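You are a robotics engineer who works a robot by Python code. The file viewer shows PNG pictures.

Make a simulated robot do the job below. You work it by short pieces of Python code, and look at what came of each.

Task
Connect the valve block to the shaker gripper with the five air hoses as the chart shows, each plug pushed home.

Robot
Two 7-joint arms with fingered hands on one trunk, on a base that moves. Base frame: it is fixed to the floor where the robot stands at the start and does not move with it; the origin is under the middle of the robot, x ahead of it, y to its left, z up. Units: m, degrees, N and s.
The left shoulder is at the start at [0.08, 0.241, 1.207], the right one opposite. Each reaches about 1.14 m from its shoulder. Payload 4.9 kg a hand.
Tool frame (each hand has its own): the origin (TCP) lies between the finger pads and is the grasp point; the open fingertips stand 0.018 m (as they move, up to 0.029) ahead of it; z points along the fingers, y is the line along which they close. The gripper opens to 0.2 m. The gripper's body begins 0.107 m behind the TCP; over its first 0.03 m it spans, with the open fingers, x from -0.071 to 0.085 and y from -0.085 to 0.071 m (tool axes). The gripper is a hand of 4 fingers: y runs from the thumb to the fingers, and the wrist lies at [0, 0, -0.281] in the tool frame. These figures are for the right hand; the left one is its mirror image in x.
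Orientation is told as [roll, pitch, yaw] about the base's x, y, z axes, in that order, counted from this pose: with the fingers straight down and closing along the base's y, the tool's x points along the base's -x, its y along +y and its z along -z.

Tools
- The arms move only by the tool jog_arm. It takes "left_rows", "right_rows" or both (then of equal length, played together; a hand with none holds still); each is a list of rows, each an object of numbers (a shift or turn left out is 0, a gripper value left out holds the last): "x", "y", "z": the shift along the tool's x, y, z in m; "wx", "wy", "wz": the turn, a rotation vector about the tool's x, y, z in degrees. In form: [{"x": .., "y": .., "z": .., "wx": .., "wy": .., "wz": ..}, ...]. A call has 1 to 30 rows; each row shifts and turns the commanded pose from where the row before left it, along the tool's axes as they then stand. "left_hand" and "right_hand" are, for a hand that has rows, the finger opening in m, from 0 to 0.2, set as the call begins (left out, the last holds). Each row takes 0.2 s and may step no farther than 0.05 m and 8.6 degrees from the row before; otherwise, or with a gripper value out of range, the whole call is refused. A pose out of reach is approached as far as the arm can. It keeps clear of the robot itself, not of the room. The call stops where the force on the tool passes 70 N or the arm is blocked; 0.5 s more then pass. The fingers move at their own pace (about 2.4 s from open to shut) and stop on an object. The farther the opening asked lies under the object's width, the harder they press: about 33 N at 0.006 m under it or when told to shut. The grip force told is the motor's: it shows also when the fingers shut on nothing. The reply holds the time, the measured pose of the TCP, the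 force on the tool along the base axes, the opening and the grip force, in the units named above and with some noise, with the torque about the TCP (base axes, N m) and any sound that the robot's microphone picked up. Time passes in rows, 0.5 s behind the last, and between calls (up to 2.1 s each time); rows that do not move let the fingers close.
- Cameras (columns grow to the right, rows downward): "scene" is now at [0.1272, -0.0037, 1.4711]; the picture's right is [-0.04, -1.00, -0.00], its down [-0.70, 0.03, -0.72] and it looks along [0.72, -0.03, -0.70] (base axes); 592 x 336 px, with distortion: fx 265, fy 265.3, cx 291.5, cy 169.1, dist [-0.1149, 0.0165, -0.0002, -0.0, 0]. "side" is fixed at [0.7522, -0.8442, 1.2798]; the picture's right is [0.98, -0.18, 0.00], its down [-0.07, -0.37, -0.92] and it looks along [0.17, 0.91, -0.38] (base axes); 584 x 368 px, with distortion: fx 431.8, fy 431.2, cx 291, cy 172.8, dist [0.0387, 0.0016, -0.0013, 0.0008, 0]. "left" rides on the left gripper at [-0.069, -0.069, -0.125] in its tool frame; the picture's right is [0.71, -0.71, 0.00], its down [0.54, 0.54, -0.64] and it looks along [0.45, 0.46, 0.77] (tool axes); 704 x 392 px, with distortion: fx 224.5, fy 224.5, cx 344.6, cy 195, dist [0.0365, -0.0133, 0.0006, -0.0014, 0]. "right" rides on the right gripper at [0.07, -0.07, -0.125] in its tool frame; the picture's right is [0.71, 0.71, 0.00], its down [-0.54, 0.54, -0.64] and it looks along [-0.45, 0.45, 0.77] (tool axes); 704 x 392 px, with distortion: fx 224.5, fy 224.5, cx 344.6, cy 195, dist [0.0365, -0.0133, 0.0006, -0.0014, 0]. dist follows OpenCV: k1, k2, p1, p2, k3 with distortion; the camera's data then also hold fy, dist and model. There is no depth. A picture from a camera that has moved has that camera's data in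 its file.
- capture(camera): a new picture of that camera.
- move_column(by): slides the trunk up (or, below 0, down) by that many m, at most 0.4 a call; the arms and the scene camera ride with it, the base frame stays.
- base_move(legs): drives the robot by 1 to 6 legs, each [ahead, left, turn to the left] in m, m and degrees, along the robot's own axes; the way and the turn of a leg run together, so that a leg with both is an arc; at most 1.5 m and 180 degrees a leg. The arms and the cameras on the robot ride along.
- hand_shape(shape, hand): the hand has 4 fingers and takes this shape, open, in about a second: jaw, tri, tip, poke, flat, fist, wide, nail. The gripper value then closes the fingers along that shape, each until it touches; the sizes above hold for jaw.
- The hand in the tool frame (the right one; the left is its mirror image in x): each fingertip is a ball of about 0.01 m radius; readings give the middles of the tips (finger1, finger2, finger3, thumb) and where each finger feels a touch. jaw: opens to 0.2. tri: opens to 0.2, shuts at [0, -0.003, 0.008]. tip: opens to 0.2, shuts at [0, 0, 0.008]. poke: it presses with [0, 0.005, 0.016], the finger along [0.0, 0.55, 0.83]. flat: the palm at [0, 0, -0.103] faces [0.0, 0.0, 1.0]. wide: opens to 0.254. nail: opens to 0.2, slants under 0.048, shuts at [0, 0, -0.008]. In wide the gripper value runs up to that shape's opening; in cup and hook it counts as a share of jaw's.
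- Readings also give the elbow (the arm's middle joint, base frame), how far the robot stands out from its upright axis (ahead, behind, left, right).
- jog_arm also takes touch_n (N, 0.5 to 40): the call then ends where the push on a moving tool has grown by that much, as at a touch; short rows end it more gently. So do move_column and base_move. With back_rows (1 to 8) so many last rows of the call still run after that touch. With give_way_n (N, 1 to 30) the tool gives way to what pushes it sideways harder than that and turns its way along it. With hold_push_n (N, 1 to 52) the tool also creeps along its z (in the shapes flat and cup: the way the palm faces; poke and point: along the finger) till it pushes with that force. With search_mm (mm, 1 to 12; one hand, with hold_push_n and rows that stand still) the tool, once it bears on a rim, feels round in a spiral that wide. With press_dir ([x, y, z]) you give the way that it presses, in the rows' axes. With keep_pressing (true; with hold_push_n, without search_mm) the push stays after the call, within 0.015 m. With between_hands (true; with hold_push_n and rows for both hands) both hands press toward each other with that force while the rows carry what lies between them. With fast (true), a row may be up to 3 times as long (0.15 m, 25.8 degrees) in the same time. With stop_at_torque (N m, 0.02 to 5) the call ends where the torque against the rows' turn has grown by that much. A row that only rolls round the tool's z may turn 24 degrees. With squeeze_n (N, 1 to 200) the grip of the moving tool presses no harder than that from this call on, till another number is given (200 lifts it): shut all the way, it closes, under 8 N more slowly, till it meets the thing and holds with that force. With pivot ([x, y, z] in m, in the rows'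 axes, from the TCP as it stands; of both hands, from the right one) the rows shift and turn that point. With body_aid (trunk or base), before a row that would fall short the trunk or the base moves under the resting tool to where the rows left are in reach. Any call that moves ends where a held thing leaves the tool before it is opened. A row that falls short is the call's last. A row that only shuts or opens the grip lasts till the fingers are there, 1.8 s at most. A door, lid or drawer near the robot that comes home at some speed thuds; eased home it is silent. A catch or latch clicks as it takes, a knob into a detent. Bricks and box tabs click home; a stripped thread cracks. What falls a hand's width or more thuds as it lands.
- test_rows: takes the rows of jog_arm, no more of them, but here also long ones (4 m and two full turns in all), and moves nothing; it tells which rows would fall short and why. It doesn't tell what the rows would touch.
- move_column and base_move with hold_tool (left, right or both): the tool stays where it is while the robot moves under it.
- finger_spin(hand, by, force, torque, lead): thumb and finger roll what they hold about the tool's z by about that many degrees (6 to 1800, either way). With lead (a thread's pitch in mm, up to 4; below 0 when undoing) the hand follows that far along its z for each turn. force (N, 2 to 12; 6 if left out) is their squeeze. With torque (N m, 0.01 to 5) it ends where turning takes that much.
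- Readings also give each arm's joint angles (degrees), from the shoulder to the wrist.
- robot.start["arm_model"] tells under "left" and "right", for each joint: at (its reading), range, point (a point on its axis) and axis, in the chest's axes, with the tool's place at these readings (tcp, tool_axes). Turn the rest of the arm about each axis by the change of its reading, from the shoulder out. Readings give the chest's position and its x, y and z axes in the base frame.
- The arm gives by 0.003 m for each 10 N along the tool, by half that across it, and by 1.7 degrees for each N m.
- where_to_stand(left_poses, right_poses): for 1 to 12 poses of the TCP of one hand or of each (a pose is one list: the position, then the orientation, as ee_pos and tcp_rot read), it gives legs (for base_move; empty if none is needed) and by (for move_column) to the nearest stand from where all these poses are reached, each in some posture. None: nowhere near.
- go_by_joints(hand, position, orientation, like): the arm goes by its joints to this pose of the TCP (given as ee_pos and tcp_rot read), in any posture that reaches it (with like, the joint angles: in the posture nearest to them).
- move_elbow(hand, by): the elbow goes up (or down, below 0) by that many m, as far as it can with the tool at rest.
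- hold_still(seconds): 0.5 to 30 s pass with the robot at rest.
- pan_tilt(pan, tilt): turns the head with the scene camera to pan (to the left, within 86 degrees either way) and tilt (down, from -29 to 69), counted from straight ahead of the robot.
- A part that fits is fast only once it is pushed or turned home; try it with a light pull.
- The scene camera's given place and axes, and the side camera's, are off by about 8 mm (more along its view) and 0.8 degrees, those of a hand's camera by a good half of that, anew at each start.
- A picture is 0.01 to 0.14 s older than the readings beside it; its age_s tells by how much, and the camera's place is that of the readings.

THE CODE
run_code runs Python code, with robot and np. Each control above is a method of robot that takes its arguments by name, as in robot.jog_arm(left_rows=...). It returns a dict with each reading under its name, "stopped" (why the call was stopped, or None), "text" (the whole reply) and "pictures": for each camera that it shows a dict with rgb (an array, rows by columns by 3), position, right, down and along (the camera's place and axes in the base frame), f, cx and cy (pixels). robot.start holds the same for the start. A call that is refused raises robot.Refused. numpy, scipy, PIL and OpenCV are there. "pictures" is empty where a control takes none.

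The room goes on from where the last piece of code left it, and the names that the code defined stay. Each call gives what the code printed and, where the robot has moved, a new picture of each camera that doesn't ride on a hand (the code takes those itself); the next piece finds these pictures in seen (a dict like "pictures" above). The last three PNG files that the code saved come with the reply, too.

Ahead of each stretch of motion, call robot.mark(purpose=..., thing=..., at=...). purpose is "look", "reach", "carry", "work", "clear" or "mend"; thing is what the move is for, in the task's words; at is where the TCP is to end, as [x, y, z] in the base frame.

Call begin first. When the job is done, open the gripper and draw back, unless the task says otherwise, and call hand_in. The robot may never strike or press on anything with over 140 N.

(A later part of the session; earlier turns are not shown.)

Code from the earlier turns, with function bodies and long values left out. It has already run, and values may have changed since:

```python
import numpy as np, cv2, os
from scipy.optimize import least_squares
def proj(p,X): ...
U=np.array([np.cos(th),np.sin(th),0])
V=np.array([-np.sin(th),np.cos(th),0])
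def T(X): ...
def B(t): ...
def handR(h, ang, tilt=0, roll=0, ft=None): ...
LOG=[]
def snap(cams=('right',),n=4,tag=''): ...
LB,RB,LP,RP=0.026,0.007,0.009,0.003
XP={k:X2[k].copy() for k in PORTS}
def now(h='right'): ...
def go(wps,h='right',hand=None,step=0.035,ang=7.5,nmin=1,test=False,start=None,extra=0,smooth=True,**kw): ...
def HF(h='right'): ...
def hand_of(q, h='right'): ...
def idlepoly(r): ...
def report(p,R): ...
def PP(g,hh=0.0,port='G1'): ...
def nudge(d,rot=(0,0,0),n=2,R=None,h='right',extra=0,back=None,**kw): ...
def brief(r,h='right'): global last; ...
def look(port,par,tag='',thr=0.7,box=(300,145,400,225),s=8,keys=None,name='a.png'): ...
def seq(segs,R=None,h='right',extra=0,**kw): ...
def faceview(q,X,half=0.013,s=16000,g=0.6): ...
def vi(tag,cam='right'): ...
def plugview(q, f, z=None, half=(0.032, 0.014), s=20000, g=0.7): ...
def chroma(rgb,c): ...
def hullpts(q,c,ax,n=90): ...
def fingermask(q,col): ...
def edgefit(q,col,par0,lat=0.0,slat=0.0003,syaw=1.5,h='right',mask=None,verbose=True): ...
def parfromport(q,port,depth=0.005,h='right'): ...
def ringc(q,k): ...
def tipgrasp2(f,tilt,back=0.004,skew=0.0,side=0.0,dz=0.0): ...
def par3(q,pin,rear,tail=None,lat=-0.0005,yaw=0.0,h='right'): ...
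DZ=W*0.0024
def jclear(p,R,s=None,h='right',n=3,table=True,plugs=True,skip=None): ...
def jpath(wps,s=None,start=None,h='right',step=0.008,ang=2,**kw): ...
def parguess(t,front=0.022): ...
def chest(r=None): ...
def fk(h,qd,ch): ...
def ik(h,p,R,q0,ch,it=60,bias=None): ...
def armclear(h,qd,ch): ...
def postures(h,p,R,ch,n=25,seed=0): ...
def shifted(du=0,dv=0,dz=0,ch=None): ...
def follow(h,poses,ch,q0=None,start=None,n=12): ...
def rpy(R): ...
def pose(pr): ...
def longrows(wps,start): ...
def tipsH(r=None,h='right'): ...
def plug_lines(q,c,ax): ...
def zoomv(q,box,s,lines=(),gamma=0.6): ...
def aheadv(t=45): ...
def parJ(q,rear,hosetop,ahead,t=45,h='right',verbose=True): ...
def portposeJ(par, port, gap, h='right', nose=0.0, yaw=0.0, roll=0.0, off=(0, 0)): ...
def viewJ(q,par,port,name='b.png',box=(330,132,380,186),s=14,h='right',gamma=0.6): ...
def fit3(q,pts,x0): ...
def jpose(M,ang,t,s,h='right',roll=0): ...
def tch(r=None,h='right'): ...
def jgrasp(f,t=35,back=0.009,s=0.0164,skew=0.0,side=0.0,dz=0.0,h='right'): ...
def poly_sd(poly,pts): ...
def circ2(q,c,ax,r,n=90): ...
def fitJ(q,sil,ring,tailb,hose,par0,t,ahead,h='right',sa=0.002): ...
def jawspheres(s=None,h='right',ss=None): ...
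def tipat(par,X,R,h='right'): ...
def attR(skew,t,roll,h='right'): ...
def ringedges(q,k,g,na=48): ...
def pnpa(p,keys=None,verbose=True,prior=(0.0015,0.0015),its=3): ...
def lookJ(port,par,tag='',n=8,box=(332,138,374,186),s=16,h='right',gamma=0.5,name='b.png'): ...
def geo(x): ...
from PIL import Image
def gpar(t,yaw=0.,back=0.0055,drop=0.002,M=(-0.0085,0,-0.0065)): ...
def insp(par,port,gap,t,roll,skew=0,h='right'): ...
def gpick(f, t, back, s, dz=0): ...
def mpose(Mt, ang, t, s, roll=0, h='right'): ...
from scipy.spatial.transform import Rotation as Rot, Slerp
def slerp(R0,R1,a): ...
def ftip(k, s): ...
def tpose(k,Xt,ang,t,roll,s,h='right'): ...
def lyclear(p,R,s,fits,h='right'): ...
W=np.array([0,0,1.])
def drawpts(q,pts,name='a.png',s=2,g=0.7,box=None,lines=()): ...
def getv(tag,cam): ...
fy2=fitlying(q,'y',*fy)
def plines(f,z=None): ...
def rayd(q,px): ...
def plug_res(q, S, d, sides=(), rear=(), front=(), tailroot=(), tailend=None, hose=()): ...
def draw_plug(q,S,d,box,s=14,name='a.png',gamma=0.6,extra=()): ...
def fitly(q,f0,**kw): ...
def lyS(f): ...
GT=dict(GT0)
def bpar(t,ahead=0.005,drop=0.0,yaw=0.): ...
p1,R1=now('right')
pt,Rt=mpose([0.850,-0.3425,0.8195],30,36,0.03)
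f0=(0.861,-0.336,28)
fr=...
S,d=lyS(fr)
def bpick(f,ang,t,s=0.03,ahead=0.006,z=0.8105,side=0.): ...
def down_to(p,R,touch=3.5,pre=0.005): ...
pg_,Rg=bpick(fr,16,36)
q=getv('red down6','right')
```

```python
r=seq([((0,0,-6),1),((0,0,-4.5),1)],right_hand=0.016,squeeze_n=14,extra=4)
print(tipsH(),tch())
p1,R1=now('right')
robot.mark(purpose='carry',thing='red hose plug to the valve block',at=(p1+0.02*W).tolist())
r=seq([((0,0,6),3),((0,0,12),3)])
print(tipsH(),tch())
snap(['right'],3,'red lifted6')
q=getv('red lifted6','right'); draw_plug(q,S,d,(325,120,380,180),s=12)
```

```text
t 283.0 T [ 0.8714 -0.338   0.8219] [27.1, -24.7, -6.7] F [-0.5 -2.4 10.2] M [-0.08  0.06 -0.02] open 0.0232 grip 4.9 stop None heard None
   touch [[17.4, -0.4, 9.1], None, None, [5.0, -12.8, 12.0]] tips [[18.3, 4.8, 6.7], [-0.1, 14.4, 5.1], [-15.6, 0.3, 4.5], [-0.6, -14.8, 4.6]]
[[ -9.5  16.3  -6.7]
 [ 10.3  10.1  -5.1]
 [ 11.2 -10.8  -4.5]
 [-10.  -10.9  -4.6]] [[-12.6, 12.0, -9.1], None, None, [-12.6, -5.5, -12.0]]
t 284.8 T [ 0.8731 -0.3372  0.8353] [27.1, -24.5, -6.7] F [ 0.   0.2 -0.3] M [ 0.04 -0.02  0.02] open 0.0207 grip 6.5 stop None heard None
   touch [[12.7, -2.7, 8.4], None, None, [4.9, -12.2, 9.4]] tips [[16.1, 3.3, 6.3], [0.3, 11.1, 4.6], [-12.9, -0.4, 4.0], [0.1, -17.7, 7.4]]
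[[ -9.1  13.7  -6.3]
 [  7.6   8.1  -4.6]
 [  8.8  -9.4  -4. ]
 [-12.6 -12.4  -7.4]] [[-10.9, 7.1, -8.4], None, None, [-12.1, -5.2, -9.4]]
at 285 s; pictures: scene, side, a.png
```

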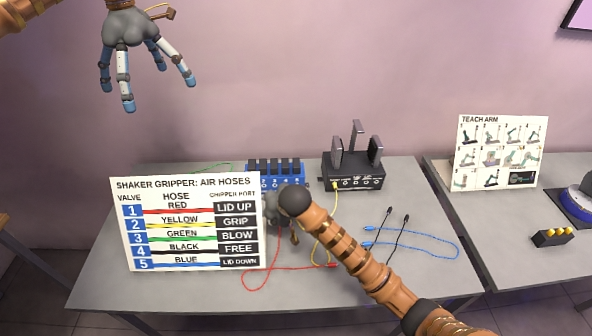

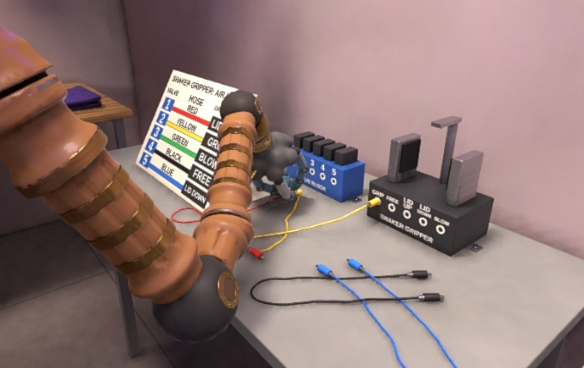

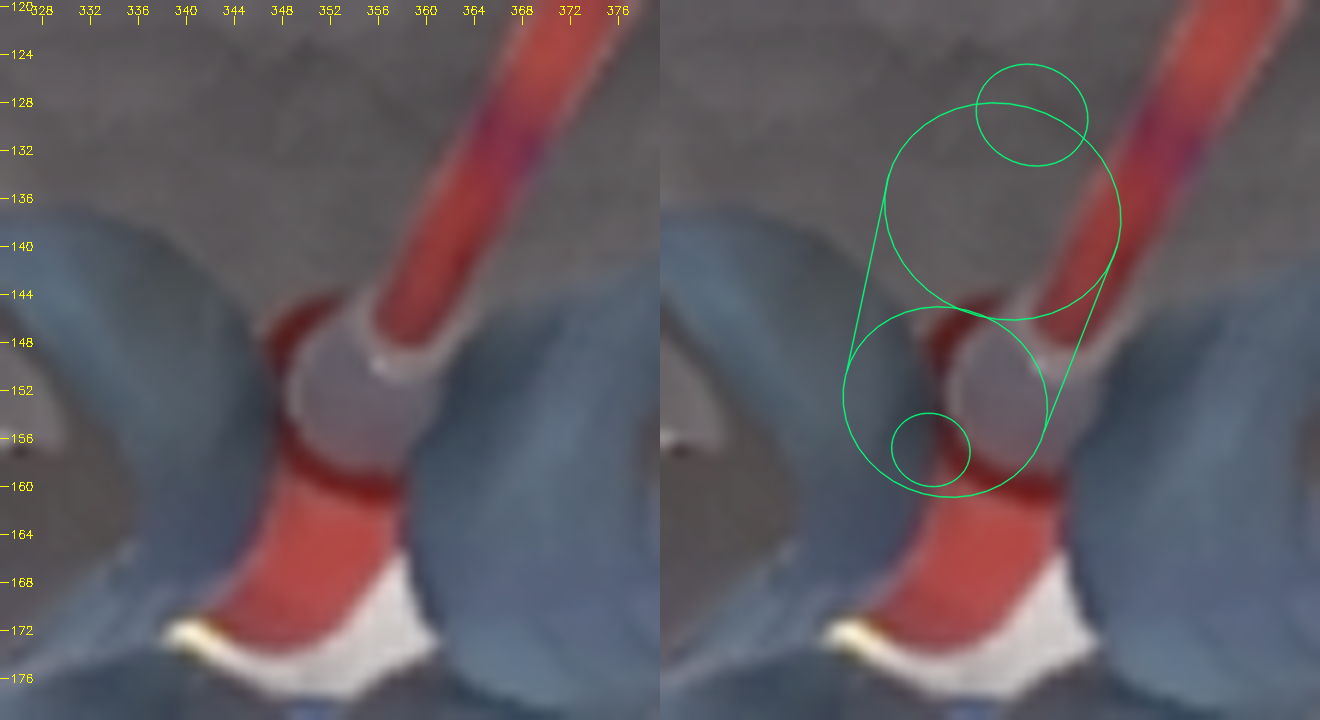

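```python
def hp2w(hp,pr,h='right'):
    # hp: shoulder (fwd,left,up) in m, yaw, pitch in deg, in the hand frame
    p,R=pr; Hm=R@HF(h); y,pt=np.radians(hp[3:5])
    return p+Hm@np.array(hp[:3]),Hm@np.array([np.cos(y)*np.cos(pt),np.sin(y)*np.cos(pt),np.sin(pt)])
def hp2par(hp):
    y,pt=np.radians(hp[3:5]); d=np.array([np.cos(y)*np.cos(pt),np.sin(y)*np.cos(pt),np.sin(pt)]); return np.r_[np.array(hp[:3])+LB*d,hp[3:5]]
def fithp(q,hp0,sig=(0.002,0.002,0.002,10,10),ahead=None,sa=0.0015,h='right',**kw):
    pr=hand_of(q,h); tc=[np.array(x)/1000 for x in (tch(h=h) or []) if x is not None]; tp=np.array(tipsH(h=h))/1000; M=(tp[0]+tp[3])/2
    sc=np.array([1e-3,1e-3,1e-3,1,1])
    def F(x):
        hp=x*sc; S,d=hp2w(hp,pr,h); res=list(plug_res(q,S,d,**kw)/0.4)+list((hp-hp0)/np.array(sig)*0.5)
        if ahead is not None:
            dh=hp2w(hp,(np.zeros(3),HF(h).T),h)[1]; res.append(((M-hp[:3])@dh-ahead)/sa)
        return np.array(res)
    o=least_squares(F,np.array(hp0)/sc); hp=o.x*sc; S,d=hp2w(hp,pr,h); dh=hp2w(hp,(np.zeros(3),HF(h).T),h)[1]
    n=np.cross(dh,[0,1,0]); n/=np.linalg.norm(n); sd=np.sqrt(np.diag(np.linalg.inv(o.jac.T@o.jac)))
    print('hp',np.round(o.x,1),'sd',np.round(sd,1),'| pinch ahead of shoulder %.1f, axis below tip line %.1f'%((M-hp[:3])@dh*1000,(M-hp[:3])@n*1000),'| world yaw %.1f pitch %.1f'%(np.degrees(np.arctan2(d@V,d@U)),np.degrees(np.arcsin(d[2]))),'rms %.2f'%np.sqrt(np.mean(plug_res(q,S,d,**kw)**2)))
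    return hp
hp0=np.array([-0.0165,0.002,-0.0065,-10,-36])
hp=fithp(q,hp0,ahead=0.006,sides=[(357.3,166),(354.5,170.3)],rear=[(346.8,148.5),(349,145.6),(352.5,144),(356.5,161.7),(351,160)],front=[(342,171.8),(346.5,174),(351,173.5)],tailroot=[(348.5,152),(350,156.3),(355,159)],tailend=(358.5,146.5))
draw_plug(q,*hp2w(hp,hand_of(q,'right')),(325,120,380,180),s=12)
```

```text
hp [-18.3   2.1 -11.3 -14.5 -35.8] sd [0.7 0.1 1.2 0.7 0.6] | pinch ahead of shoulder 3.6, axis below tip line 8.0 | world yaw 4.2 pitch -0.8 rms 0.40
at 285 s; pictures: a.png
```

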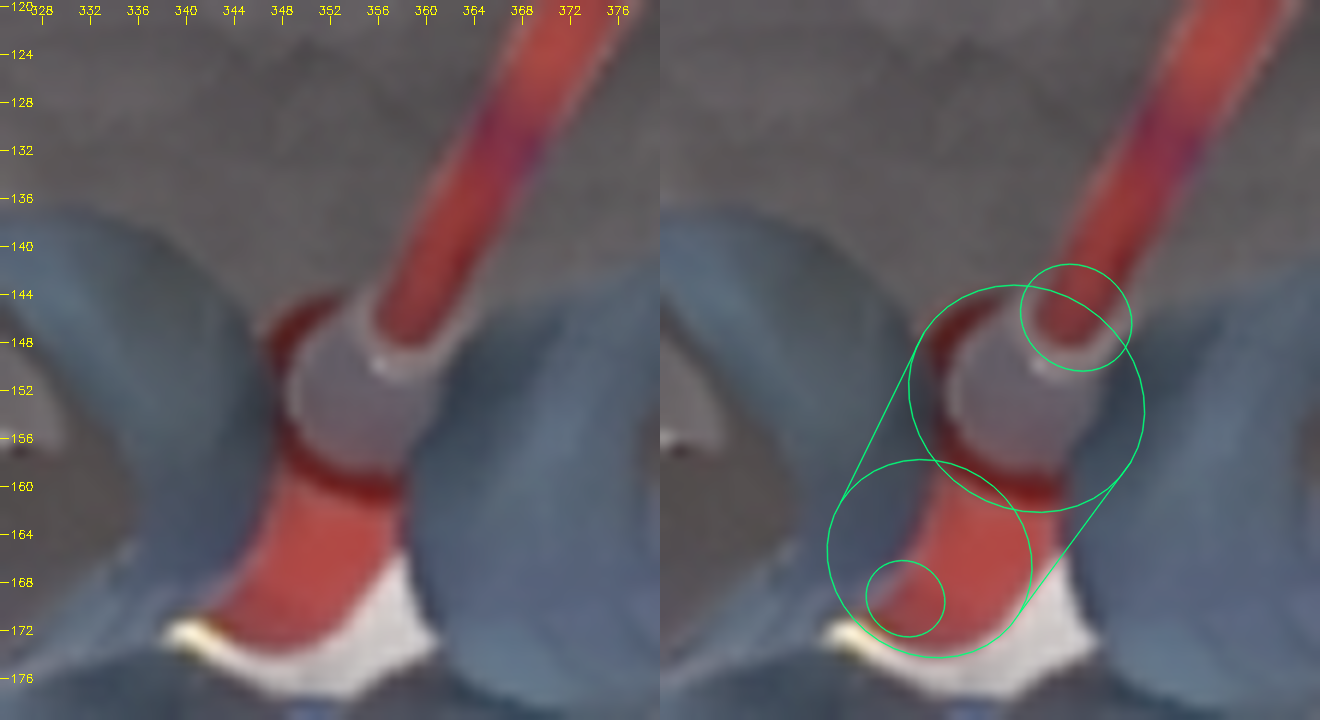

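```python
def tipcircles(q,h='right',r_=0.01,rd=None):
    pr=hand_of(q,h); rd=rd or last; L=[]
    o=np.array(q['position'])
    for tp in rd[h+'_fingertips']:
        C=pr[0]+pr[1]@np.array(tp); a=(C-o)/np.linalg.norm(C-o); e1=np.cross(a,W); e1/=np.linalg.norm(e1); e2=np.cross(a,e1); th=np.linspace(0,2*np.pi,41)
        L.append(np.array(proj(q,C+r_*(np.cos(th)[:,None]*e1+np.sin(th)[:,None]*e2))).reshape(-1,2))
    for tc in rd.get(h+'_touch') or []:
        if tc is not None:
            c=np.ravel(proj(q,pr[0]+pr[1]@np.array(tc)))[:2]; L.append(c+0.4*np.c_[np.cos(th),np.sin(th)])
    return L
draw_plug(q,*hp2w(hp,hand_of(q,'right')),(305,120,400,215),s=7,extra=tipcircles(q))
```

```text
at 285 s; pictures: a.png
```

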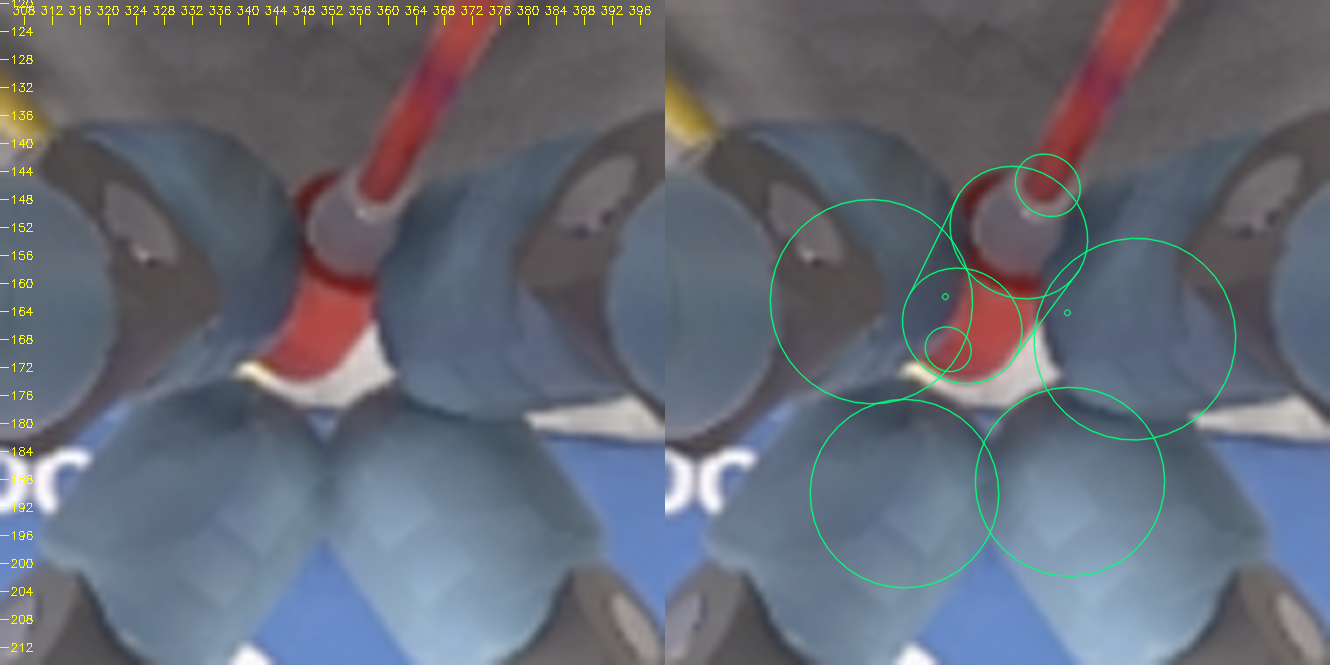

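```python
def setGT(h='right'):
    global GT
    tp=tipsH(h=h); GT={'LL':tuple(tp[0]),'UL':tuple(tp[1]),'UR':tuple(tp[2]),'LR':tuple(tp[3])}
setGT()
def holdpose(hp,a,X,R,h='right'):
    # TCP position that puts the axis point 'a' ahead of the shoulder at X
    S,d=hp2w(hp,(np.zeros(3),R),h); return X-(S+a*d),R
def wyaw(hp,t,h='right'):
    S,d=hp2w(hp,(np.zeros(3),handR(h,0,t,0)),h); return np.degrees(np.arctan2(d@V,d@U)),np.degrees(np.arcsin(d[2]))
t=44; roll=45; sk=-wyaw(hp,t)[0]; print(sk,wyaw(hp,t))
Rst=attR(sk,t,roll); nst=Rot.from_rotvec(U*np.radians(roll)).apply(W); print(T(nst))
for u in [0.967,0.970]:
  A=B([u,-0.4365,0.8875])+DZ+RB*nst
  for dd in [0.012,0,-0.008]:
    p,R=holdpose(hp,0.004,A+dd*nst,Rst); print(u,dd,np.round(T(p),4),jclear(p,R,None,n=4))
A=B([0.968,-0.4365,0.8875])+DZ+RB*nst
pst,_=holdpose(hp,0.004,A+0.009*nst,Rst)
p1,R1=now('right')
w=[(B([0.878,-0.36,0.872]),slerp(R1,Rst,0.25)),(B([0.915,-0.435,0.912]),slerp(R1,Rst,0.8)),(pst-0.012*U,Rst),(pst,Rst)]
print(jpath(w,None))
go(w,test=True,step=0.02,ang=6)
```

```text
11.82847717035557 (np.float64(-11.82847717035557), np.float64(7.201675521155814))
[-0.     -0.7071  0.7071]
0.967 0.012 [ 0.9687 -0.465   0.917 ] [(10.5, 'jawL', 'UR0'), (18.6, 'valve', 'LR2'), (20.4, 'sol5', 'LL2'), (24.0, 'padL', 'UR0')]
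0.967 0 [ 0.9687 -0.4565  0.9086] [(8.9, 'valve', 'LR2'), (12.9, 'sol5', 'LL2'), (13.7, 'jawL', 'UR0'), (18.9, 'base', 'UR1')]
0.967 -0.008 [ 0.9687 -0.4509  0.9029] [(3.3, 'valve', 'LR2'), (8.3, 'sol5', 'LL2'), (15.0, 'base', 'UR1'), (17.1, 'jawL', 'UR0')]
0.97 0.012 [ 0.9717 -0.465   0.917 ] [(7.6, 'jawL', 'UR0'), (18.6, 'valve', 'LR2'), (19.3, 'sol5', 'LL2'), (22.0, 'padL', 'UR0')]
0.97 0 [ 0.9717 -0.4565  0.9086] [(8.9, 'valve', 'LR2'), (11.2, 'jawL', 'UR0'), (11.4, 'sol5', 'LL2'), (18.9, 'base', 'UR1')]
0.97 -0.008 [ 0.9717 -0.4509  0.9029] [(3.3, 'valve', 'LR2'), (6.5, 'sol5', 'LL2'), (14.9, 'jawL', 'UR0'), (15.0, 'base', 'UR1')]
[(9.5, 'chart', 'palm', 0.04), (10.1, 'jawL', 'UR0', 1.0), (16.0, 'valve', 'LR2', 1.0), (18.1, 'sol5', 'LL2', 1.0), (18.9, 'table', 'LR2', 0.04)]
11 every row is in reach
right fingertips at the last pose, as now bent (base frame): [[1.062, 0.068, 0.916], [1.078, 0.063, 0.924], [1.087, 0.054, 0.912], [1.072, 0.055, 0.895]]
at 285 s; pictures: scene, side
```

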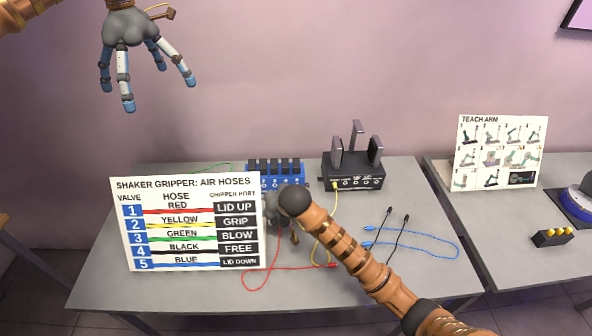

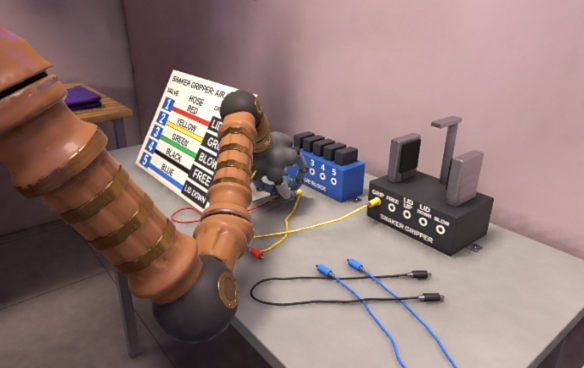

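```python
w=[(B([0.878,-0.365,0.872]),slerp(R1,Rst,0.25)),(B([0.915,-0.448,0.912]),slerp(R1,Rst,0.8)),(pst-0.014*U,Rst),(pst,Rst)]
robot.mark(purpose='carry',thing='red hose plug to the valve block edge, to seat it in the fingers',at=pst.tolist())
r=go(w,step=0.02,ang=6,extra=1)
print(tipsH(),tch())
snap(['right','side'],3,'seat pre')
q=getv('seat pre','right')
def edgeline(q,dz=0): return [np.array(proj(q,np.array([B([0.9625,-0.4365,0.8875+dz]),B([1.0425,-0.4365,0.8875+dz])]))).reshape(-1,2),np.array(proj(q,np.array([B([0.9625,-0.4365,0.80]),B([0.9625,-0.4365,0.8875+dz]),B([0.9625,-0.3,0.8875+dz])]))).reshape(-1,2)]
draw_plug(q,*hp2w(hp,hand_of(q,'right')),(315,105,395,185),s=8,extra=edgeline(q))
drawpts(q,[B([0.9625,-0.4365,0.8875]),XP['V5'],XP['V4'],XP['G1']],name='b.png')
```

```text
t 287.9 stop None | T [ 0.9698 -0.4628  0.9157] rpy [65.7, 3.7, -21.6] F [-0.5 -0.1  0.4] M [-0.02 -0.04  0.01] open 0.0198 grip 5.9 q [48.6, 20.3, -55.3, 103.6, 50.3, -55.8, -28.1] elb [ 0.39 -0.71  0.9 ] {'right_touch': [[0.0118, -0.0009, 0.0078], None, None, [0.0044, -0.0133, 0.0099]], "right joints allow a turn about the tool's z of": [210.0, -340.0]}
 settled [ 0.9687 -0.4624  0.917 ] err [-1.   0.6  2.1] [-0.34 -0.02 -0.11]
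[[ -8.1  14.   -5.8]
 [  7.7   9.   -4. ]
 [  8.   -8.8  -5. ]
 [-12.6 -11.6  -6.1]] [[-9.0, 7.7, -7.8], None, None, [-12.5, -6.3, -9.9]]
at 288 s; pictures: scene, side, a.png, b.png
```

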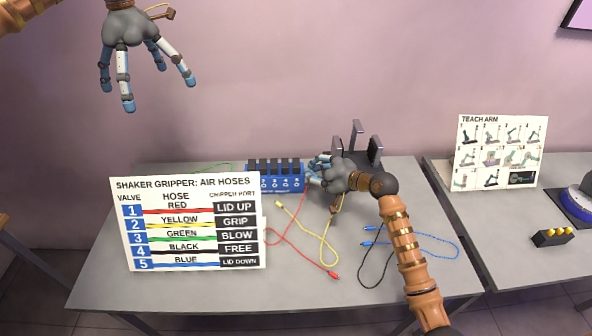

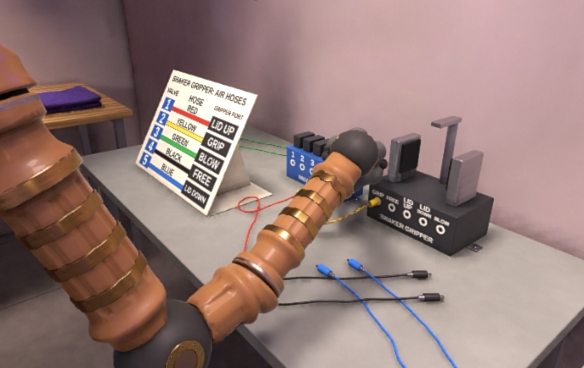

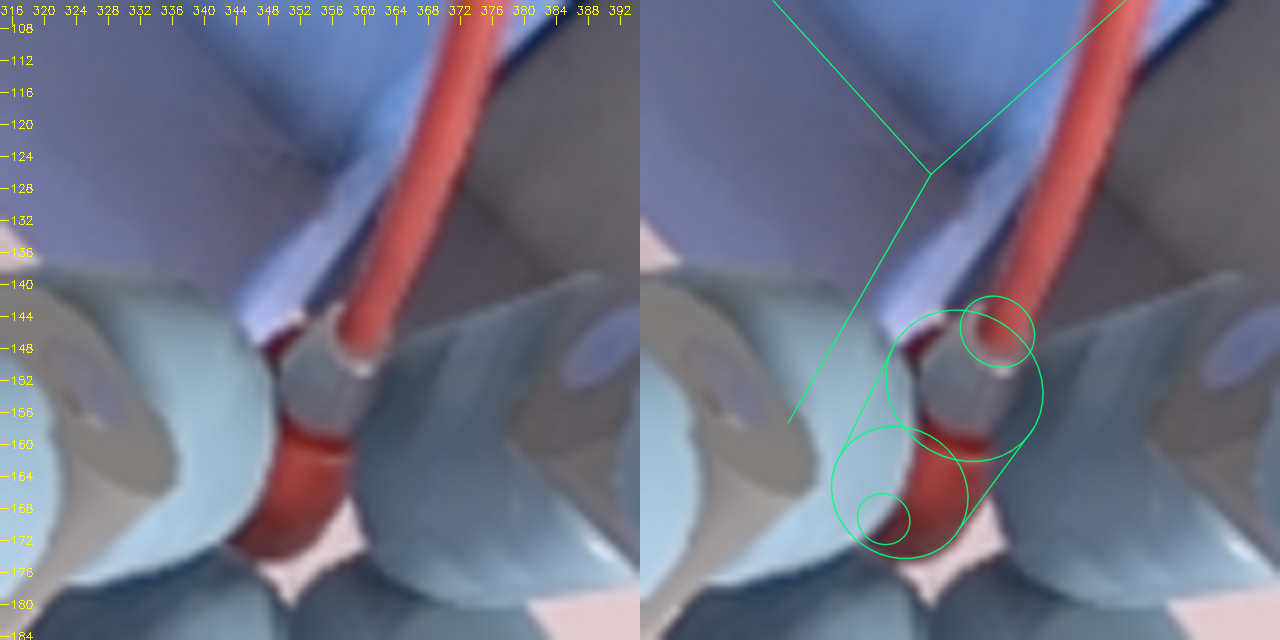

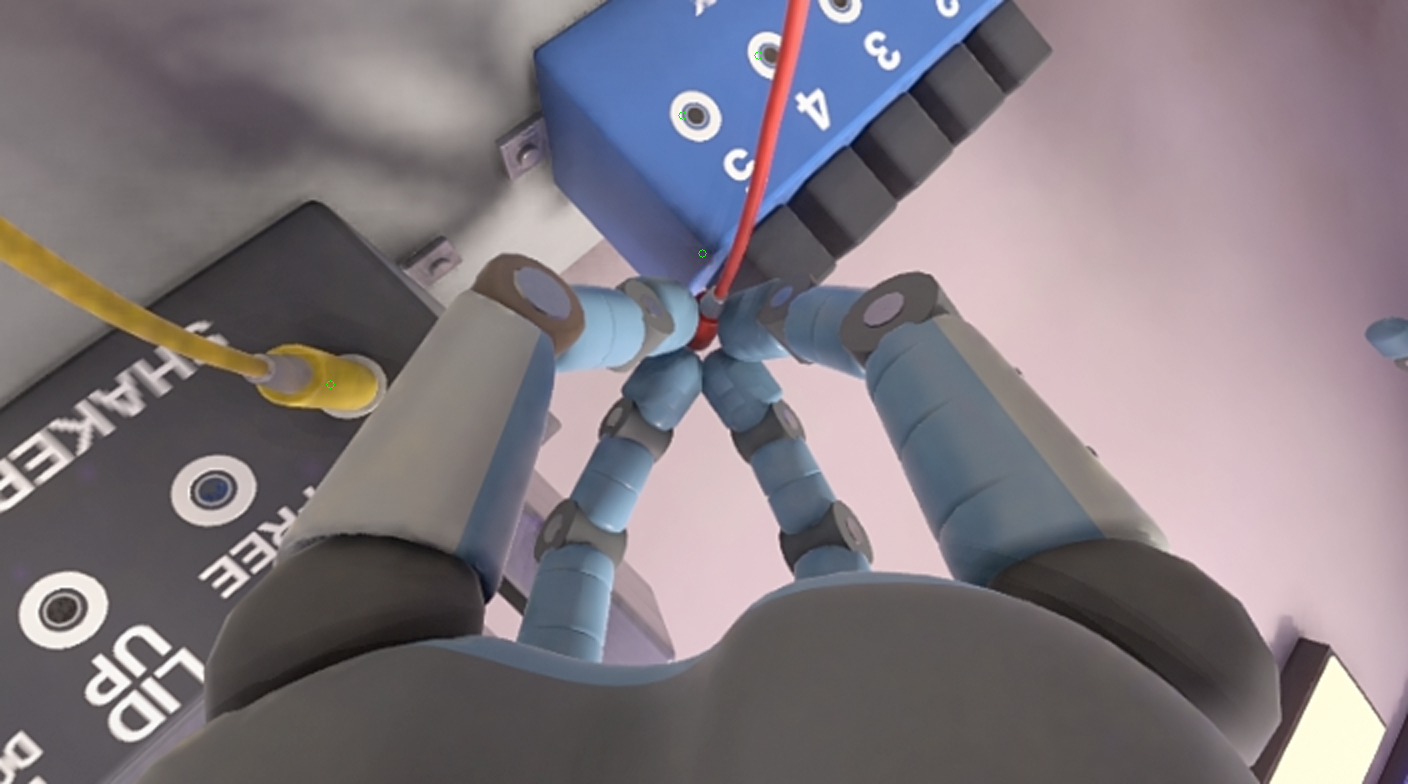

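```python
qp=pnpa(q)
print(type(qp))
```

```text
arcs {'V4': 32, 'V5': 48, 'G2': 48, 'G3': 40} shift [-1.3  2.8 -3.2] [-0.22 -0.16  0.39] rms mm 0.29 radii 9.14 5.05
<class 'tuple'>
at 288 s; pictures: none, as the robot has not moved
```

```python
print([type(x) for x in qp])
qp=qp[0]
S,d=hp2w(hp,hand_of(qp,'right'))
E0=B([0.9625,-0.4365,0.8875]); lat=np.cross(nst,U)
P=S+0.004*d
print('pinch u',T(P)[0],'above apex',(P-E0)@nst-RB,'lateral(left+)',(P-E0)@lat,'dir',T(d))
print('hand vis',T(hand_of(qp,'right')[0]),'ee',T(now('right')[0]))
def edgeline(q): return [np.array(proj(q,np.array([B([0.9625,-0.4365,0.8875]),B([1.0425,-0.4365,0.8875])]))).reshape(-1,2),np.array(proj(q,np.array([B([0.9625,-0.4365,0.80]),B([0.9625,-0.4365,0.8875]),B([0.9625,-0.3,0.8875])]))).reshape(-1,2),np.array(proj(q,np.array([B([0.976,-0.42,0.9216]),B([0.976,-0.42,0.8875]),B([0.976,-0.394,0.8875])]))).reshape(-1,2)]
draw_plug(qp,S,d,(315,85,405,175),s=7,extra=edgeline(qp))
```

```text
[<class 'dict'>, <class 'list'>]
pinch u 0.9679552603975361 above apex 0.011759758228451288 lateral(left+) -0.0017098271132576892 dir [ 0.9922 -0.0902  0.086 ]
hand vis [ 0.9697 -0.466   0.9133] ee [ 0.9688 -0.4624  0.9169]
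at 288 s; pictures: a.png
```

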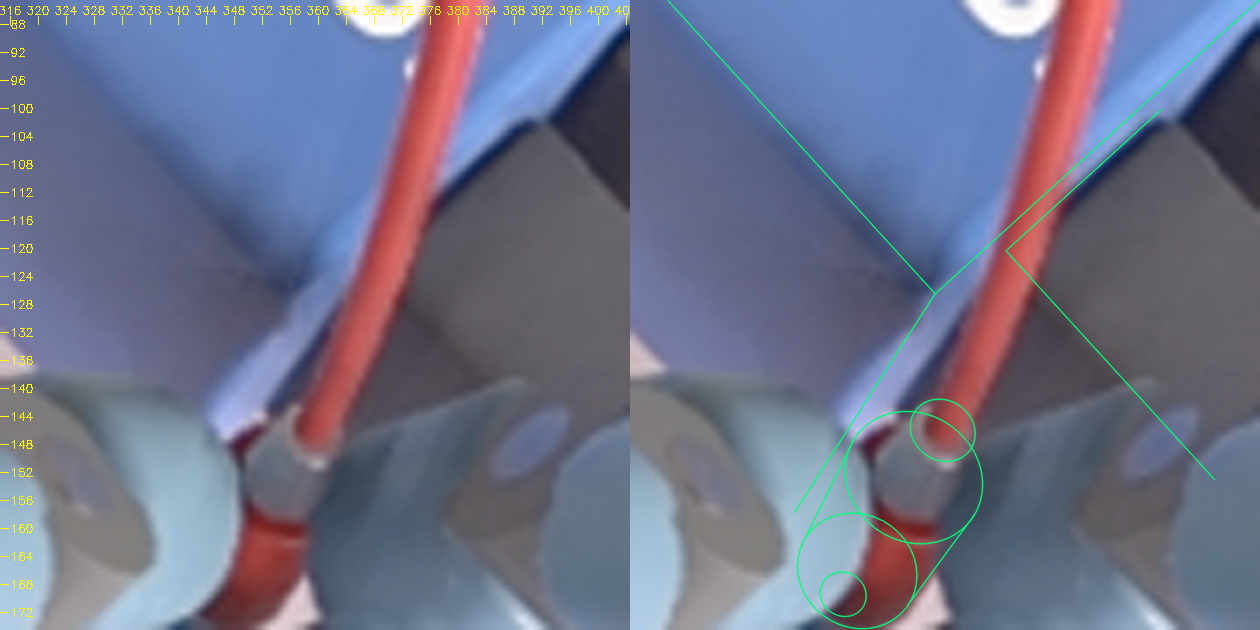

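```python
def mm(v): return tuple(np.array([v@U,v@V,v[2]])*1000)
robot.mark(purpose='work',thing='red hose plug, pressed deeper between the fingertips on the valve block edge',at=(now('right')[0]-0.018*nst).tolist())
r=seq([(mm(0.003*U+0.0012*lat-0.006*nst),2),(mm(-0.009*nst),6)],touch_n=2.0)
print(tipsH(),tch())
pc=now('right')[0]; print('travel',(pc-hand_of(q,'right')[0])@nst)
r=seq([(mm(-0.007*nst),5)],touch_n=22,extra=0)
print(tipsH(),tch(),'Fn',np.dot(r['right_force'],nst))
snap(['right'],3,'seat 1')
q=getv('seat 1','right'); qp=pnpa(q)[0]
draw_plug(qp,*hp2w(hp,hand_of(qp,'right')),(325,120,385,190),s=10,extra=edgeline(qp))
```

```text
t 290.3 T [ 0.9726 -0.4526  0.9069] [65.7, 3.7, -21.6] F [ 0.4 -0.7  0.4] M [ 0.01 -0.03  0.  ] open 0.0175 grip 8.3 stop stopped in row 8 (right hand): the force on the tool changed by as much as was asked; the commanded pose now lies on the row's line, as far along as the tool got heard None
   touch [[11.7, 0.1, 7.3], None, None, [5.4, -11.1, 10.2]] tips [[14.8, 5.4, 6.9], [-0.4, 9.9, 3.8], [-11.3, -1.5, 3.8], [0.0, -16.4, 7.0]]
[[ -6.6  14.3  -6.9]
 [  7.3   6.7  -3.8]
 [  6.9  -9.1  -3.8]
 [-11.6 -11.6  -7. ]] [[-8.2, 8.3, -7.3], None, None, [-11.7, -4.0, -10.2]]
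travel -0.012588764435048796
t 291.8 T [ 0.9734 -0.4532  0.9046] [65.8, 3.7, -21.7] F [-1.2 -4.5  3.6] M [0.01 0.04 0.04] open 0.0175 grip 9.4 stop None heard None
   touch [[10.4, 3.1, 6.4], None, None, [3.7, -8.9, 6.7]] tips [[15.4, 6.6, 5.6], [-0.4, 9.9, 3.8], [-9.4, -0.9, 4.6], [-0.4, -14.2, 6.1]]
[[ -6.2  15.6  -5.6]
 [  7.3   6.7  -3.8]
 [  6.   -7.3  -4.6]
 [ -9.8 -10.3  -6.1]] [[-5.2, 9.5, -6.4], None, None, [-8.9, -3.7, -6.7]] Fn 5.714557845362399
arcs {'V3': 26, 'V4': 44, 'V5': 48, 'G2': 48, 'G3': 32} shift [-2.   3.1 -1.7] [-0.26 -0.14  0.19] rms mm 0.10 radii 9.14 5.05
at 292 s; pictures: scene, side, a.png
```

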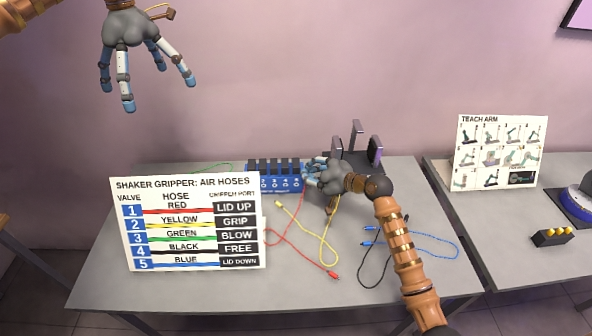

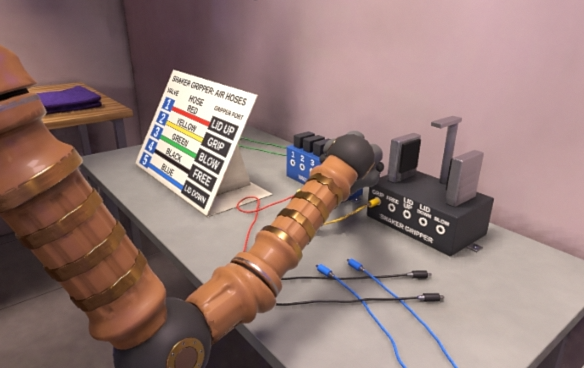

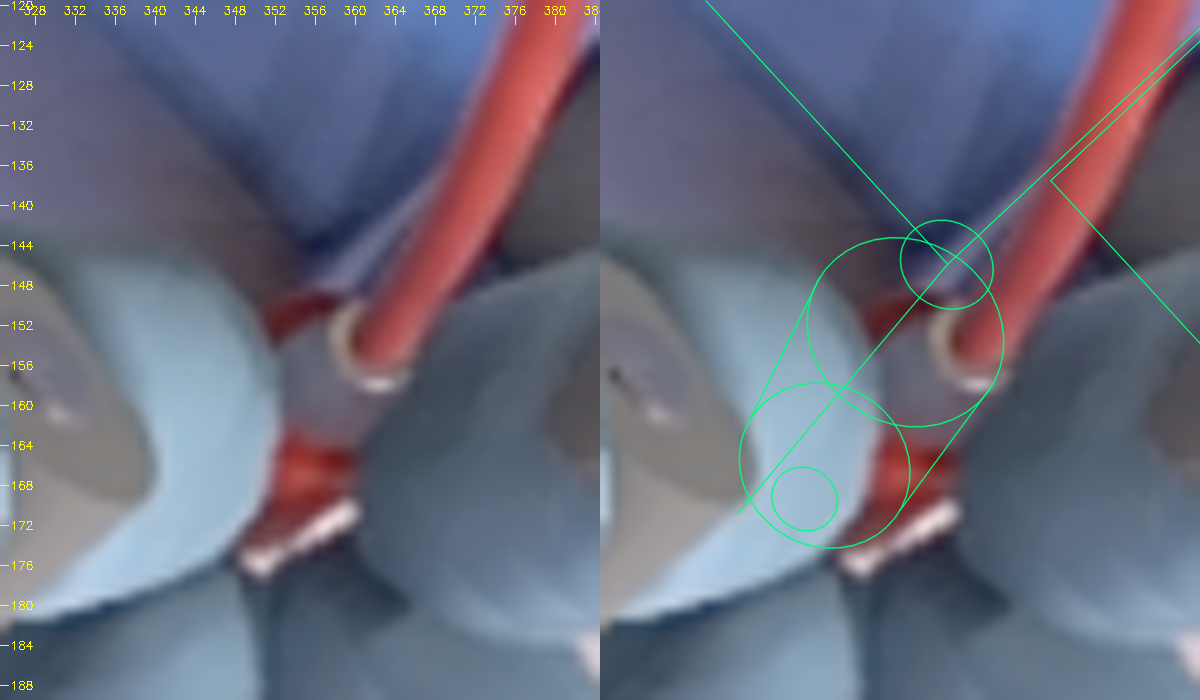

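```python
r=seq([(mm(-0.006*nst),5)],squeeze_n=3,touch_n=16)
print(tipsH(),tch(),'Fn',np.dot(r['right_force'],nst))
snap(['right'],3,'seat 2')
q=getv('seat 2','right'); qp=pnpa(q)[0]
print('hand vis',T(hand_of(qp,'right')[0]))
draw_plug(qp,*hp2w(hp,hand_of(qp,'right')),(325,125,385,195),s=10,extra=edgeline(qp)+tipcircles(qp,r_=0.001))
```

```text
t 293.2 T [ 0.9751 -0.4456  0.9025] [66.0, 3.7, -21.7] F [-1.4 -4.5 10. ] M [0.02 0.02 0.  ] open 0.0194 grip 3.1 stop None heard None
   touch [[12.6, 5.5, 7.4], None, None, [4.1, -14.7, 14.7]] tips [[15.6, 8.7, 5.8], [-0.8, 14.5, 6.6], [-14.5, -0.4, 6.1], [-0.7, -16.2, 5.5]]
[[ -4.9  17.2  -5.8]
 [ 10.8   9.7  -6.6]
 [ 10.  -10.5  -6.1]
 [-11.  -12.   -5.5]] [[-5.0, 12.8, -7.4], None, None, [-13.3, -7.5, -14.7]] Fn 10.234978371343793
arcs {'V3': 39, 'V4': 41, 'V5': 48, 'G2': 48} shift [-2.   3.7 -1.5] [-0.23 -0.11  0.2 ] rms mm 0.44 radii 9.15 5.01
hand vis [ 0.9736 -0.4502  0.9005]
at 293 s; pictures: scene, side, a.png
```

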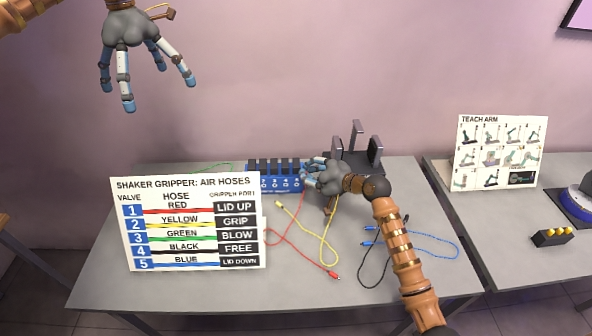

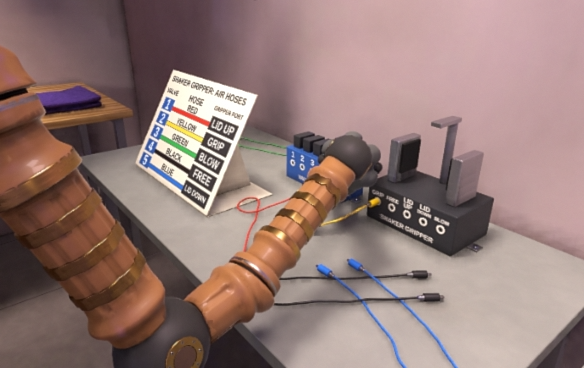

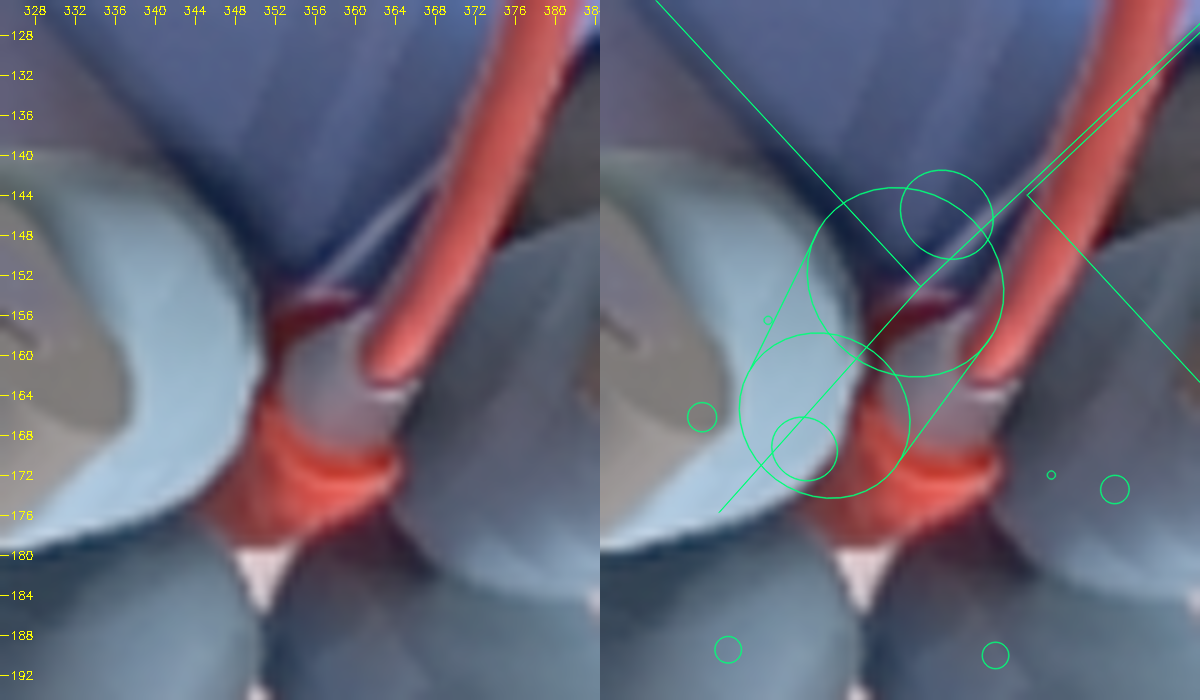

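```python
r=seq([((0,0,0),3)],right_hand=0.008,squeeze_n=18)
print(tipsH(),tch(),'Fn',np.dot(r['right_force'],nst))
r=seq([(mm(0.006*nst),3),(mm(0.008*nst-0.004*U),2)],extra=1)
print(tipsH(),tch(),'Fn',np.dot(r['right_force'],nst))
snap(['right'],4,'seat 3')
q=getv('seat 3','right'); qp=pnpa(q)[0]
draw_plug(qp,*hp2w(hp,hand_of(qp,'right')),(325,125,385,195),s=10,extra=edgeline(qp)+tipcircles(qp,r_=0.001))
```

```text
t 294.2 T [ 0.9752 -0.4458  0.9027] [66.2, 3.4, -21.8] F [-1.8 -4.8  8.8] M [ 0.02 -0.09 -0.04] open 0.0178 grip 15.7 stop None heard None
   touch [[11.8, 3.8, 5.9], None, None, [3.3, -10.8, 8.3]] tips [[14.9, 9.7, 6.0], [-1.1, 11.5, 4.1], [-9.9, -1.2, 3.2], [0.2, -13.5, 6.0]]
[[-3.7 17.4 -6. ]
 [ 8.9  7.4 -4.1]
 [ 6.2 -7.8 -3.2]
 [-9.7 -9.4 -6. ]] [[-5.7, 11.0, -5.9], None, None, [-10.0, -5.3, -8.3]] Fn 9.41178783826069
t 295.7 T [ 0.969  -0.4537  0.9078] [65.6, 3.7, -21.6] F [ 0.6 -0.3 -0.1] M [-0.   -0.02 -0.02] open 0.0159 grip 12.7 stop None heard None
   touch [[10.3, 4.3, 5.7], None, None, [2.5, -8.3, 7.1]] tips [[14.1, 7.8, 5.7], [-1.2, 9.5, 3.8], [-9.5, -2.9, 2.7], [-0.5, -15.7, 7.3]]
[[ -4.5  15.5  -5.7]
 [  7.6   5.9  -3.8]
 [  4.7  -8.8  -2.7]
 [-10.7 -11.5  -7.3]] [[-4.2, 10.3, -5.7], None, None, [-7.6, -4.1, -7.1]] Fn 0.16471129435240106
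arcs {'V3': 28, 'V4': 42, 'V5': 48, 'G2': 48, 'G3': 36} shift [-0.7  3.  -1.9] [-0.24 -0.14  0.2 ] rms mm 0.10 radii 9.14 5.04
at 296 s; pictures: scene, side, a.png
```

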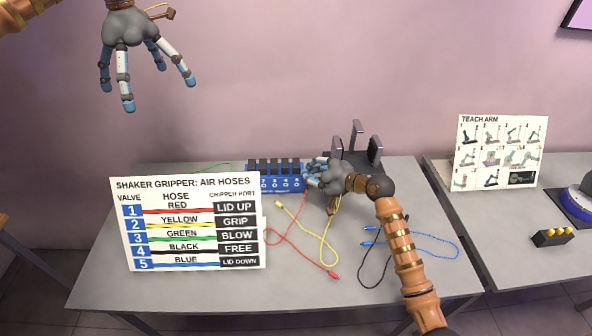

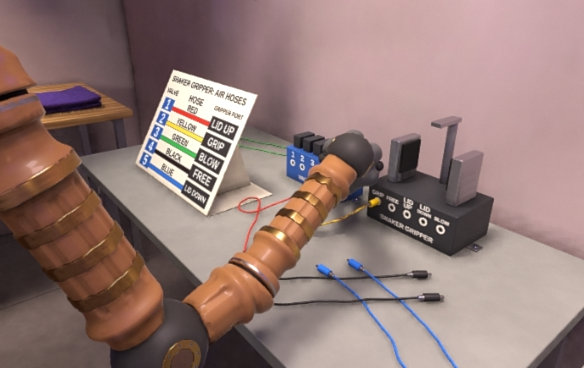

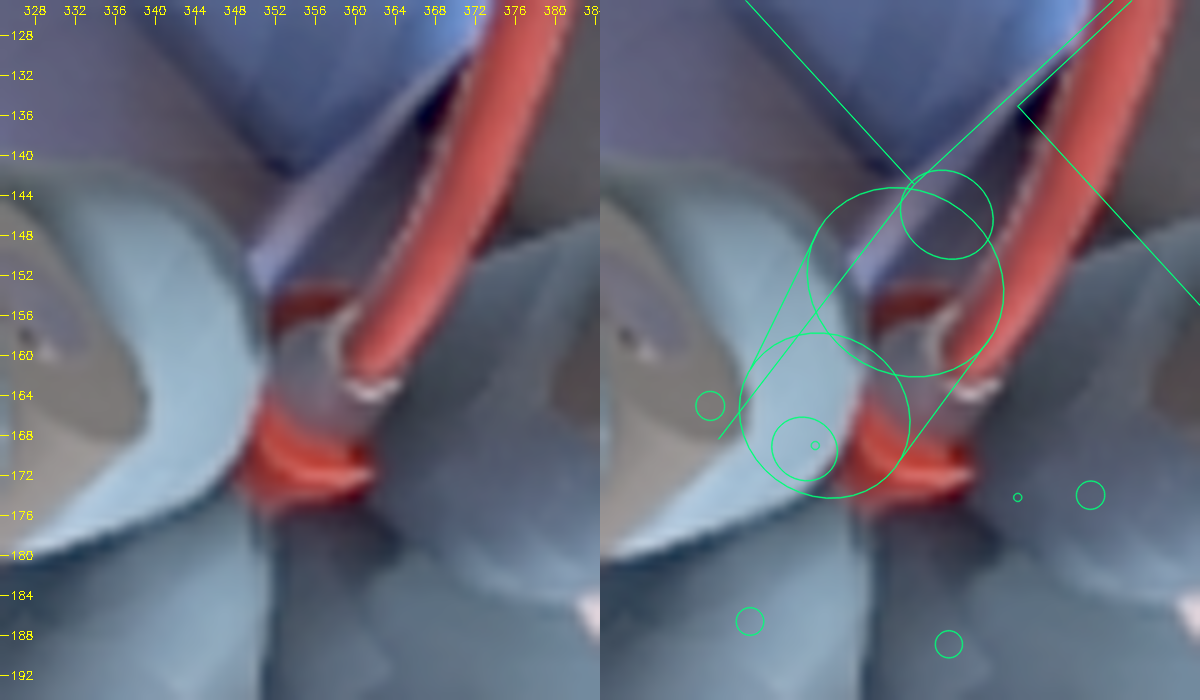

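```python
snap(['right'],10,'seat 3b')
q=getv('seat 3b','right')
Image.fromarray(np.array(zoomv(q,(342,148,372,182),28,gamma=0.55))).save('a.png')
```

```text
at 296 s; pictures: a.png
```

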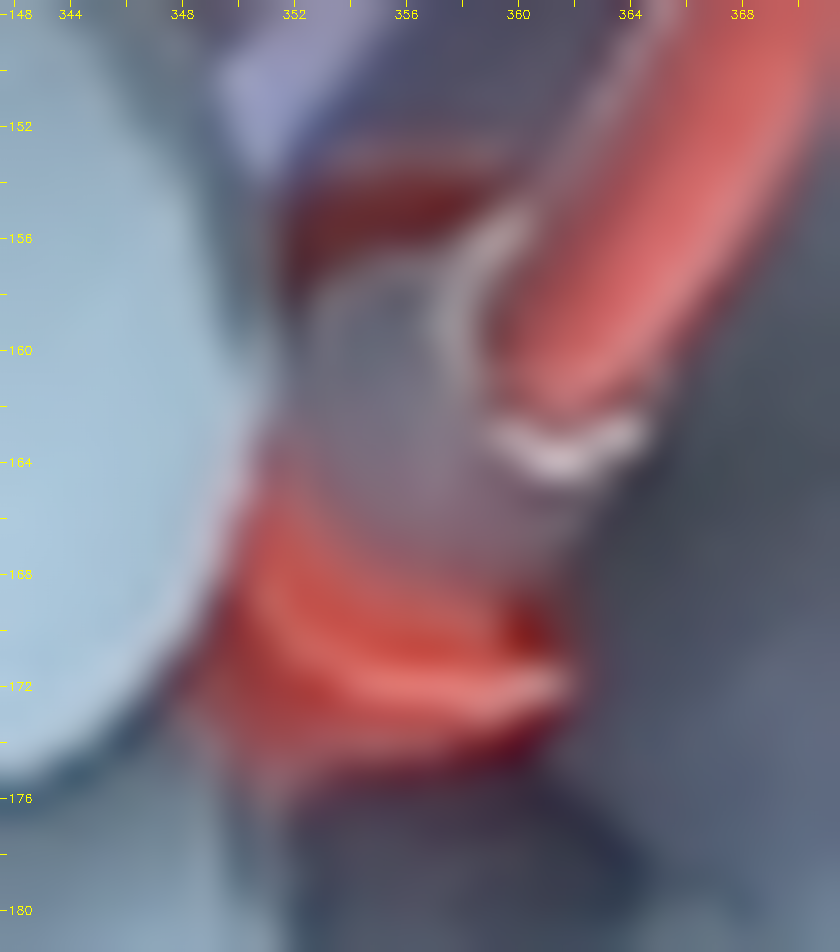

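```python
hp_old=hp.copy(); setGT()
hp=fithp(q,np.array([-0.013,0.003,-0.004,-15,-44]),sig=(0.003,0.003,0.003,6,3),ahead=0.005,rear=[(352.5,154.3),(356,153.2),(359.5,153.5),(351,168.6),(354.5,171.5),(358.5,172.4)],tailroot=[(352.7,158.3),(355.5,156.5),(352,162),(354,166.8),(358,169)],tailend=(361.8,159.9))
draw_plug(q,*hp2w(hp,hand_of(q,'right')),(338,145,376,185),s=17)
def align(hp,roll,h='right'):
    # attitude that lays the held plug along U, rolled about it
    dh=hp2w(hp,(np.zeros(3),HF(h).T),h)[1]; t=-hp[4]
    for _ in range(3):
        y,pt=wyaw(hp,t,h); t-=pt
    return attR(-wyaw(hp,t,h)[0],t,roll,h)
DONE=['G1']
for roll in [35,40,45,50]:
    R=align(hp,roll)
    print(roll,[ (g,jclear(*holdpose(hp,LB+LP,XP['V1']+DZ-g*U,R),None,n=3)) for g in (0.006,-0.009)])
```

```text
hp [-13.4   4.5  -6.6 -11.9 -47.9] sd [0.7 0.2 1.2 2.6 1.4] | pinch ahead of shoulder 4.1, axis below tip line 4.4 | world yaw 5.7 pitch -0.3 rms 0.29
35 [(0.006, [(14.3, 'chart', 'wrist'), (16.3, 'table', 'LR0'), (16.8, 'foot', 'LR0')]), (-0.009, [(2.7, 'valve', 'UR1'), (16.3, 'table', 'LR0'), (20.2, 'chart', 'wrist')])]
40 [(0.006, [(11.9, 'table', 'LR0'), (13.3, 'foot', 'LR0'), (17.7, 'valve', 'UR1')]), (-0.009, [(2.7, 'valve', 'UR1'), (11.9, 'table', 'LR0'), (20.4, 'sol1', 'UL1')])]
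45 [(0.006, [(7.7, 'table', 'LR0'), (9.7, 'foot', 'LR0'), (17.7, 'valve', 'UR1')]), (-0.009, [(2.7, 'valve', 'UR1'), (7.7, 'table', 'LR0'), (18.4, 'foot', 'LR0')])]
50 [(0.006, [(3.8, 'table', 'LR0'), (6.1, 'foot', 'LR0'), (17.7, 'valve', 'UR1')]), (-0.009, [(2.7, 'valve', 'UR1'), (3.8, 'table', 'LR0'), (14.2, 'foot', 'LR0')])]
at 296 s; pictures: a.png
```

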